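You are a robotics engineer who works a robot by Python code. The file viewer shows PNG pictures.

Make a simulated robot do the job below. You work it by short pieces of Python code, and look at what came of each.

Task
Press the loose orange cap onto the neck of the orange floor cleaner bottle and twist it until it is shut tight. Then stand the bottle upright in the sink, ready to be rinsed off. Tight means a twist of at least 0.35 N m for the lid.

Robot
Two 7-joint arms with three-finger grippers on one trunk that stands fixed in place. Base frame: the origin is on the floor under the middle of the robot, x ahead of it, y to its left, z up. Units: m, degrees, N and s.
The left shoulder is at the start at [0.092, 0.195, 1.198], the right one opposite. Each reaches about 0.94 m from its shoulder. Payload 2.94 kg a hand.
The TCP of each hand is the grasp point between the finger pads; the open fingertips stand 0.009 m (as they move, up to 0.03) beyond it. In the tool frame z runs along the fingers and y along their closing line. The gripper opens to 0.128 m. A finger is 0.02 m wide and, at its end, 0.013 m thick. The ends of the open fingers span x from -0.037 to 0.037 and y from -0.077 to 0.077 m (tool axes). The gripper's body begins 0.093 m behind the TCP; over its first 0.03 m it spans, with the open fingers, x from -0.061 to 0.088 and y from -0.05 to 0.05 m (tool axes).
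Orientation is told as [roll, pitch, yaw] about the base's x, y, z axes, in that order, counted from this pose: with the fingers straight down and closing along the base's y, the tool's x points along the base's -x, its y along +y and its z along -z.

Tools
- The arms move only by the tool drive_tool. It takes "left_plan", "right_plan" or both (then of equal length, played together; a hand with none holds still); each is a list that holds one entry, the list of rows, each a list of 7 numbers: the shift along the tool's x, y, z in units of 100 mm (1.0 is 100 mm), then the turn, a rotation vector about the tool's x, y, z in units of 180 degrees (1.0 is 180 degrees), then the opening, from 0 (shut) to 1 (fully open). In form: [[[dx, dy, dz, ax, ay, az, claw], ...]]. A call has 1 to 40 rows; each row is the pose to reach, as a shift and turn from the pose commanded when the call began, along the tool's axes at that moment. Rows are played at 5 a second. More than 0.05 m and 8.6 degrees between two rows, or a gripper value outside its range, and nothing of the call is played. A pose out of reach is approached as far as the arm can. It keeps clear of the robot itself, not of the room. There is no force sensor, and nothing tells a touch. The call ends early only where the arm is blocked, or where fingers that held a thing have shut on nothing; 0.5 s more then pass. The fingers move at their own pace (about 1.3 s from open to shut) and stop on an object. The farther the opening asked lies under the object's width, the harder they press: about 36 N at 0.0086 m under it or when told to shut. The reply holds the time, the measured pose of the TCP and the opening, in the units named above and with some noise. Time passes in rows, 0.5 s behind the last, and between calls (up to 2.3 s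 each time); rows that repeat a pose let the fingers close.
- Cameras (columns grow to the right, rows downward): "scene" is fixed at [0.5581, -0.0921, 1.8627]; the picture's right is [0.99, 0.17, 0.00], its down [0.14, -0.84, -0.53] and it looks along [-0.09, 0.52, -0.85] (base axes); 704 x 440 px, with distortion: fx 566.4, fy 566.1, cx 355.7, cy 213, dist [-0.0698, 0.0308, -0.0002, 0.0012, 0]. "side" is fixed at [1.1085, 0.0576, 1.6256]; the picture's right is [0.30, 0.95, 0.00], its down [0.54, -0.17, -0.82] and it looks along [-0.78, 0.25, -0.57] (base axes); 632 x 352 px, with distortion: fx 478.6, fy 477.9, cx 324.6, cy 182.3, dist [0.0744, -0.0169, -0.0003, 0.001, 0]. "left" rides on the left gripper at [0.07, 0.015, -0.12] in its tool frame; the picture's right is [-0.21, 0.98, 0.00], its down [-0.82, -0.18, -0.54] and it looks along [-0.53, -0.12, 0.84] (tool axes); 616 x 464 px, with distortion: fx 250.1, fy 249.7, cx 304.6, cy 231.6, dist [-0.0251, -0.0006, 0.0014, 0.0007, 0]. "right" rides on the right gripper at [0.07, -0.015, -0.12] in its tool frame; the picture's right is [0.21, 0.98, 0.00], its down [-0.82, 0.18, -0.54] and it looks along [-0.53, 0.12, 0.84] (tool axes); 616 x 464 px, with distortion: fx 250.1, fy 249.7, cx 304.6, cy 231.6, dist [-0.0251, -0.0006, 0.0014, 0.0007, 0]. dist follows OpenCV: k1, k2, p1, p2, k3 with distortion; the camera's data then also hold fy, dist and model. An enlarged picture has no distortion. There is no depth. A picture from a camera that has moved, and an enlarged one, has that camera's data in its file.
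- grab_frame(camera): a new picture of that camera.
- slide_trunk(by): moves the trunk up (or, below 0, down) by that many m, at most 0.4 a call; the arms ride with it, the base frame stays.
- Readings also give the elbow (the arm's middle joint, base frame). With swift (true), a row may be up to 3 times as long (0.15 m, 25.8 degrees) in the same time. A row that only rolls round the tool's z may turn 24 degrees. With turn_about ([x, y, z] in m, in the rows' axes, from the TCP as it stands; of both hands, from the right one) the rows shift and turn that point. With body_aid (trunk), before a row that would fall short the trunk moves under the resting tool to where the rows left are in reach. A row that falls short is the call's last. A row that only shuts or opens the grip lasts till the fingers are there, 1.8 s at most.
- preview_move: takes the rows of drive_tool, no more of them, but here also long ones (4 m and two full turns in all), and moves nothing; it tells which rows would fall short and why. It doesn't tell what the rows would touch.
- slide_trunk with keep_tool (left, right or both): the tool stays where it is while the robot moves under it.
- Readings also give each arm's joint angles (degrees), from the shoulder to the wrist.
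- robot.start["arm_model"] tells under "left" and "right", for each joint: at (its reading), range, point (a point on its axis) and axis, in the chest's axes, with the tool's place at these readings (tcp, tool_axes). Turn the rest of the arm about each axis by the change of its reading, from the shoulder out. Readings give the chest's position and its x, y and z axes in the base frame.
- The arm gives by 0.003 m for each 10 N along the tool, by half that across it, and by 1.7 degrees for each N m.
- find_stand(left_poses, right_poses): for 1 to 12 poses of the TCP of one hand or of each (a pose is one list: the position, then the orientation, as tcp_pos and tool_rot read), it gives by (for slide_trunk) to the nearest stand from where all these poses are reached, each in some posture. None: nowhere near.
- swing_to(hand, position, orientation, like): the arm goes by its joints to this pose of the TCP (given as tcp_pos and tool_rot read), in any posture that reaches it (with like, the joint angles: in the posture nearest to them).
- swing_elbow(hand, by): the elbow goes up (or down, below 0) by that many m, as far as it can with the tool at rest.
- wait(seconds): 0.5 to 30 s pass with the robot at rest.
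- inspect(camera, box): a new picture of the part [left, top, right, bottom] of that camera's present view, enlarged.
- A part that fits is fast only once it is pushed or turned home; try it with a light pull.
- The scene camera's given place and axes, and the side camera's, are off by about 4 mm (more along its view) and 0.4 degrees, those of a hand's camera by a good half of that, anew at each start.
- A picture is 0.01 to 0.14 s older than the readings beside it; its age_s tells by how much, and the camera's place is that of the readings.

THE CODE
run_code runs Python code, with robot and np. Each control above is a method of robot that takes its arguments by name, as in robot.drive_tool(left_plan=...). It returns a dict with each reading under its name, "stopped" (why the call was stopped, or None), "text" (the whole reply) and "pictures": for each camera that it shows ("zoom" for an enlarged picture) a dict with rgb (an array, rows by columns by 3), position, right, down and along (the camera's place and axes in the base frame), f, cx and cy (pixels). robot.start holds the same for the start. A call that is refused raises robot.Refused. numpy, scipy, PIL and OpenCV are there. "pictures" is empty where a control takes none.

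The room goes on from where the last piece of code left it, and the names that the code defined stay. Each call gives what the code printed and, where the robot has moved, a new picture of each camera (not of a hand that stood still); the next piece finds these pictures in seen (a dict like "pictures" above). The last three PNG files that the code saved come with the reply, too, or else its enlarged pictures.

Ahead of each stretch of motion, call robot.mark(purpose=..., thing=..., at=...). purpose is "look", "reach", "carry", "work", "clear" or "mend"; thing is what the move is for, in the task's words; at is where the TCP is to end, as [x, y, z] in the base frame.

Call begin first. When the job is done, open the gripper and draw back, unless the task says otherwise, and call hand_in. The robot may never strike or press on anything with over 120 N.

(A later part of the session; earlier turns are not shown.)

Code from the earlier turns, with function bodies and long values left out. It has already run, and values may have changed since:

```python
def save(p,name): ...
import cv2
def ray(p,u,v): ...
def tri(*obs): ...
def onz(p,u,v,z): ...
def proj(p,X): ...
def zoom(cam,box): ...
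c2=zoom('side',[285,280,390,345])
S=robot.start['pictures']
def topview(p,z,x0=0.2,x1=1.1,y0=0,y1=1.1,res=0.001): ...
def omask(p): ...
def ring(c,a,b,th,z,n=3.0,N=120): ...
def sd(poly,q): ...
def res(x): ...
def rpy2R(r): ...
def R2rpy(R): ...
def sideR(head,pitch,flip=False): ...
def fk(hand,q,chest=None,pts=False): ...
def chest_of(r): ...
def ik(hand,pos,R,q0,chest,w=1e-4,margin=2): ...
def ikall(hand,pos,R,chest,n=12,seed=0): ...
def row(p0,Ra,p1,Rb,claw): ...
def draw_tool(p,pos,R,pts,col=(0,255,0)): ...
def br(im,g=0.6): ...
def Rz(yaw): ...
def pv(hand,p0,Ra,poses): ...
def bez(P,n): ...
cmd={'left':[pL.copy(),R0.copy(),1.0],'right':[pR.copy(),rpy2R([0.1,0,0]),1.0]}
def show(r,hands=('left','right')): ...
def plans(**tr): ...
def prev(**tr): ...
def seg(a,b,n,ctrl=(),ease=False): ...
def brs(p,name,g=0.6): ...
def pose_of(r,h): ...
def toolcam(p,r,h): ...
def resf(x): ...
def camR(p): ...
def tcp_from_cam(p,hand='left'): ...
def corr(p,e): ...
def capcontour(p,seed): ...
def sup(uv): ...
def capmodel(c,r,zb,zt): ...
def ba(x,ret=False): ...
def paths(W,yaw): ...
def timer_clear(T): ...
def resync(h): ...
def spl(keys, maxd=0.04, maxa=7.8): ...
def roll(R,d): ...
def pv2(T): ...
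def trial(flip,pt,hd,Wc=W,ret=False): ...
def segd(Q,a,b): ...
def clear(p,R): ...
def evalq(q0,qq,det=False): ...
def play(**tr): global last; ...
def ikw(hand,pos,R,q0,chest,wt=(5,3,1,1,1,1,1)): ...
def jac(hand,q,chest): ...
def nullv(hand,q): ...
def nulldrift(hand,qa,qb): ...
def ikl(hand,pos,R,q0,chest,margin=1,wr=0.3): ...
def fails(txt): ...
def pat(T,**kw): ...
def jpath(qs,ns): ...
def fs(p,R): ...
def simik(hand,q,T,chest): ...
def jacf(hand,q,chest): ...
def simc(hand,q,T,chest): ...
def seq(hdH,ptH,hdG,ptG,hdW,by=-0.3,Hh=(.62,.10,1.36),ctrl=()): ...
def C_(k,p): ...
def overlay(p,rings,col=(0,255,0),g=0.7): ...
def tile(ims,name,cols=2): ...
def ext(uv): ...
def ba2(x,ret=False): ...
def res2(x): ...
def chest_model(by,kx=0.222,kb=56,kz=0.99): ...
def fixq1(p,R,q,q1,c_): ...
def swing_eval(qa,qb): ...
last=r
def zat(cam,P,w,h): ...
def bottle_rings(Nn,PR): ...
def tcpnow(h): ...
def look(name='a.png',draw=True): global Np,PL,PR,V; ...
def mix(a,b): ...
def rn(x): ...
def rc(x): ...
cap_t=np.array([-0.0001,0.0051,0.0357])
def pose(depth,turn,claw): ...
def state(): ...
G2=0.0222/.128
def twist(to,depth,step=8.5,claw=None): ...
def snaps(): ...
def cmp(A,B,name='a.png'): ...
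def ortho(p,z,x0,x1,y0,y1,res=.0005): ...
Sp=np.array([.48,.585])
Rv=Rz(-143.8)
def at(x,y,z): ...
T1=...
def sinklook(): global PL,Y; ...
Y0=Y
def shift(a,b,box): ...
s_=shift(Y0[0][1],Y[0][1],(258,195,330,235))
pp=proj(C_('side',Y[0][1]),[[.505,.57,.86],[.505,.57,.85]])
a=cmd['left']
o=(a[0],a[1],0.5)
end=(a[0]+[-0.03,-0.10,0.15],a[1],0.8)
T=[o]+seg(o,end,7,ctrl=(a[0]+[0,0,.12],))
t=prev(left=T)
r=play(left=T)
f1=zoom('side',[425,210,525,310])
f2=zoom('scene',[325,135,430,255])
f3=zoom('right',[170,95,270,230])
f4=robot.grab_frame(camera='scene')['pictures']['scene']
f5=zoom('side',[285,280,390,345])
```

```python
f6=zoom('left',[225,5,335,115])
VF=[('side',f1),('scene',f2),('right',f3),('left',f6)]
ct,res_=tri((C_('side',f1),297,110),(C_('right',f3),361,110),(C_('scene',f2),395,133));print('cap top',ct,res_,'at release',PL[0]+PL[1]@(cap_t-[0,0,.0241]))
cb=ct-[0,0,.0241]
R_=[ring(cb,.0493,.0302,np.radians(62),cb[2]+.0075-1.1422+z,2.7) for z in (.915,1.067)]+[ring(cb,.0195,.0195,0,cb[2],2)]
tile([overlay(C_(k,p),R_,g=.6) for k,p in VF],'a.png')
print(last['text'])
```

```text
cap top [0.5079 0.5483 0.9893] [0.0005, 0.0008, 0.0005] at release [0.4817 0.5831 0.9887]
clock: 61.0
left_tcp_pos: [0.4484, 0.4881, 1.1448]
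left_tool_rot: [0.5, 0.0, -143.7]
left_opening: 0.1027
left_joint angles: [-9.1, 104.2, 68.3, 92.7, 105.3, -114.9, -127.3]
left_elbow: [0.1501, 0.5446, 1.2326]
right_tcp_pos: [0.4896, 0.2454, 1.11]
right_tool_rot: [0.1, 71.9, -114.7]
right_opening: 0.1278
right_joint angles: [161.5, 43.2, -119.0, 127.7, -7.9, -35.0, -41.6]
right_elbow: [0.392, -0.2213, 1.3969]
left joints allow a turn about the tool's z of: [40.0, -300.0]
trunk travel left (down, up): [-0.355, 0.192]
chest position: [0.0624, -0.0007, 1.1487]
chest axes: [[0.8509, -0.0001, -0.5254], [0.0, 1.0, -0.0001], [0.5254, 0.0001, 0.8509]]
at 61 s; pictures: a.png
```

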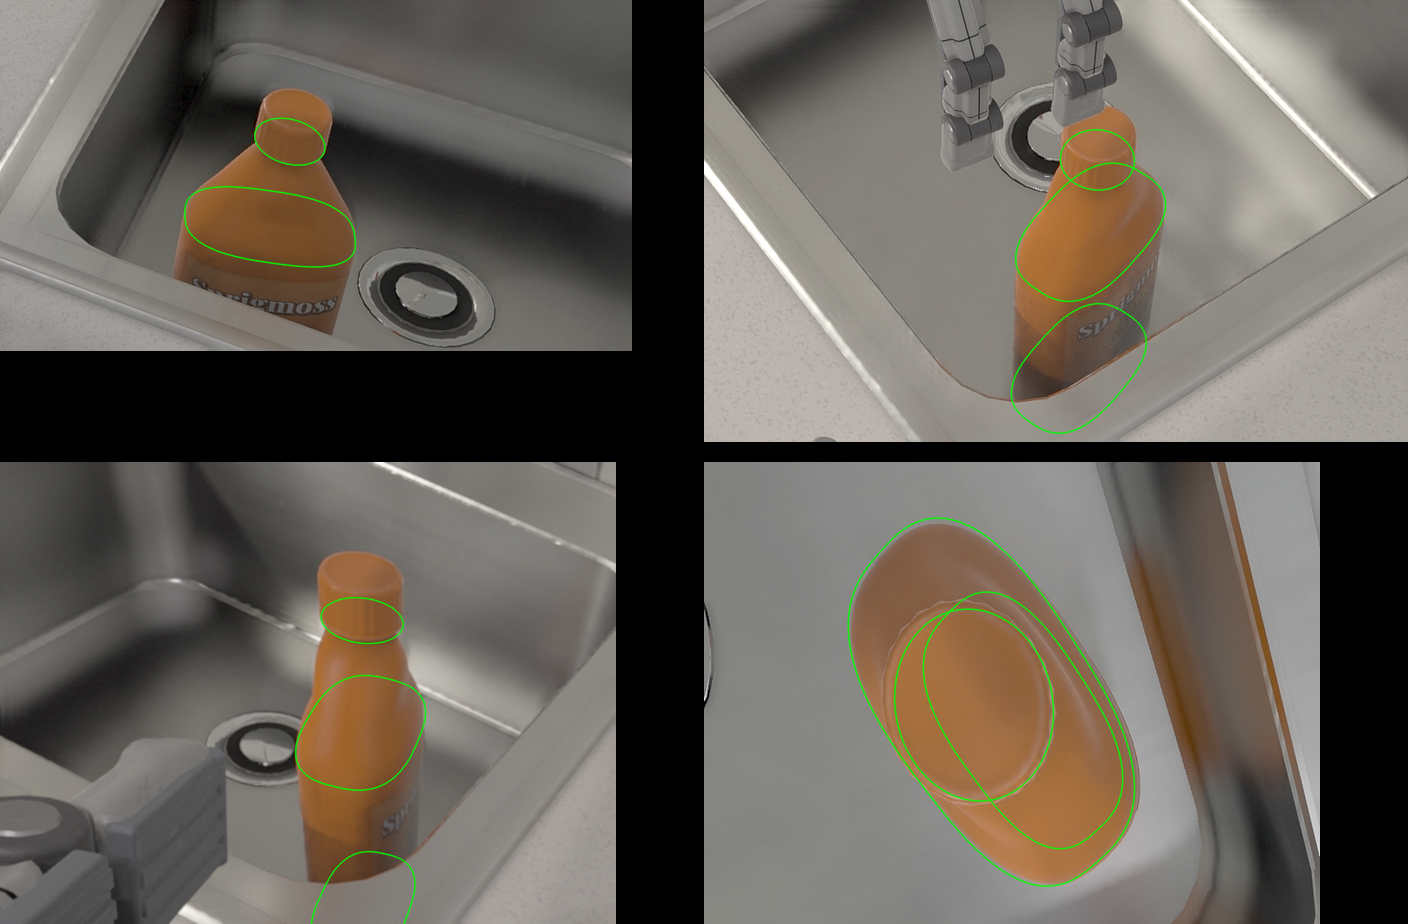

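Request:
hand_in()

```text
Handed in.
```

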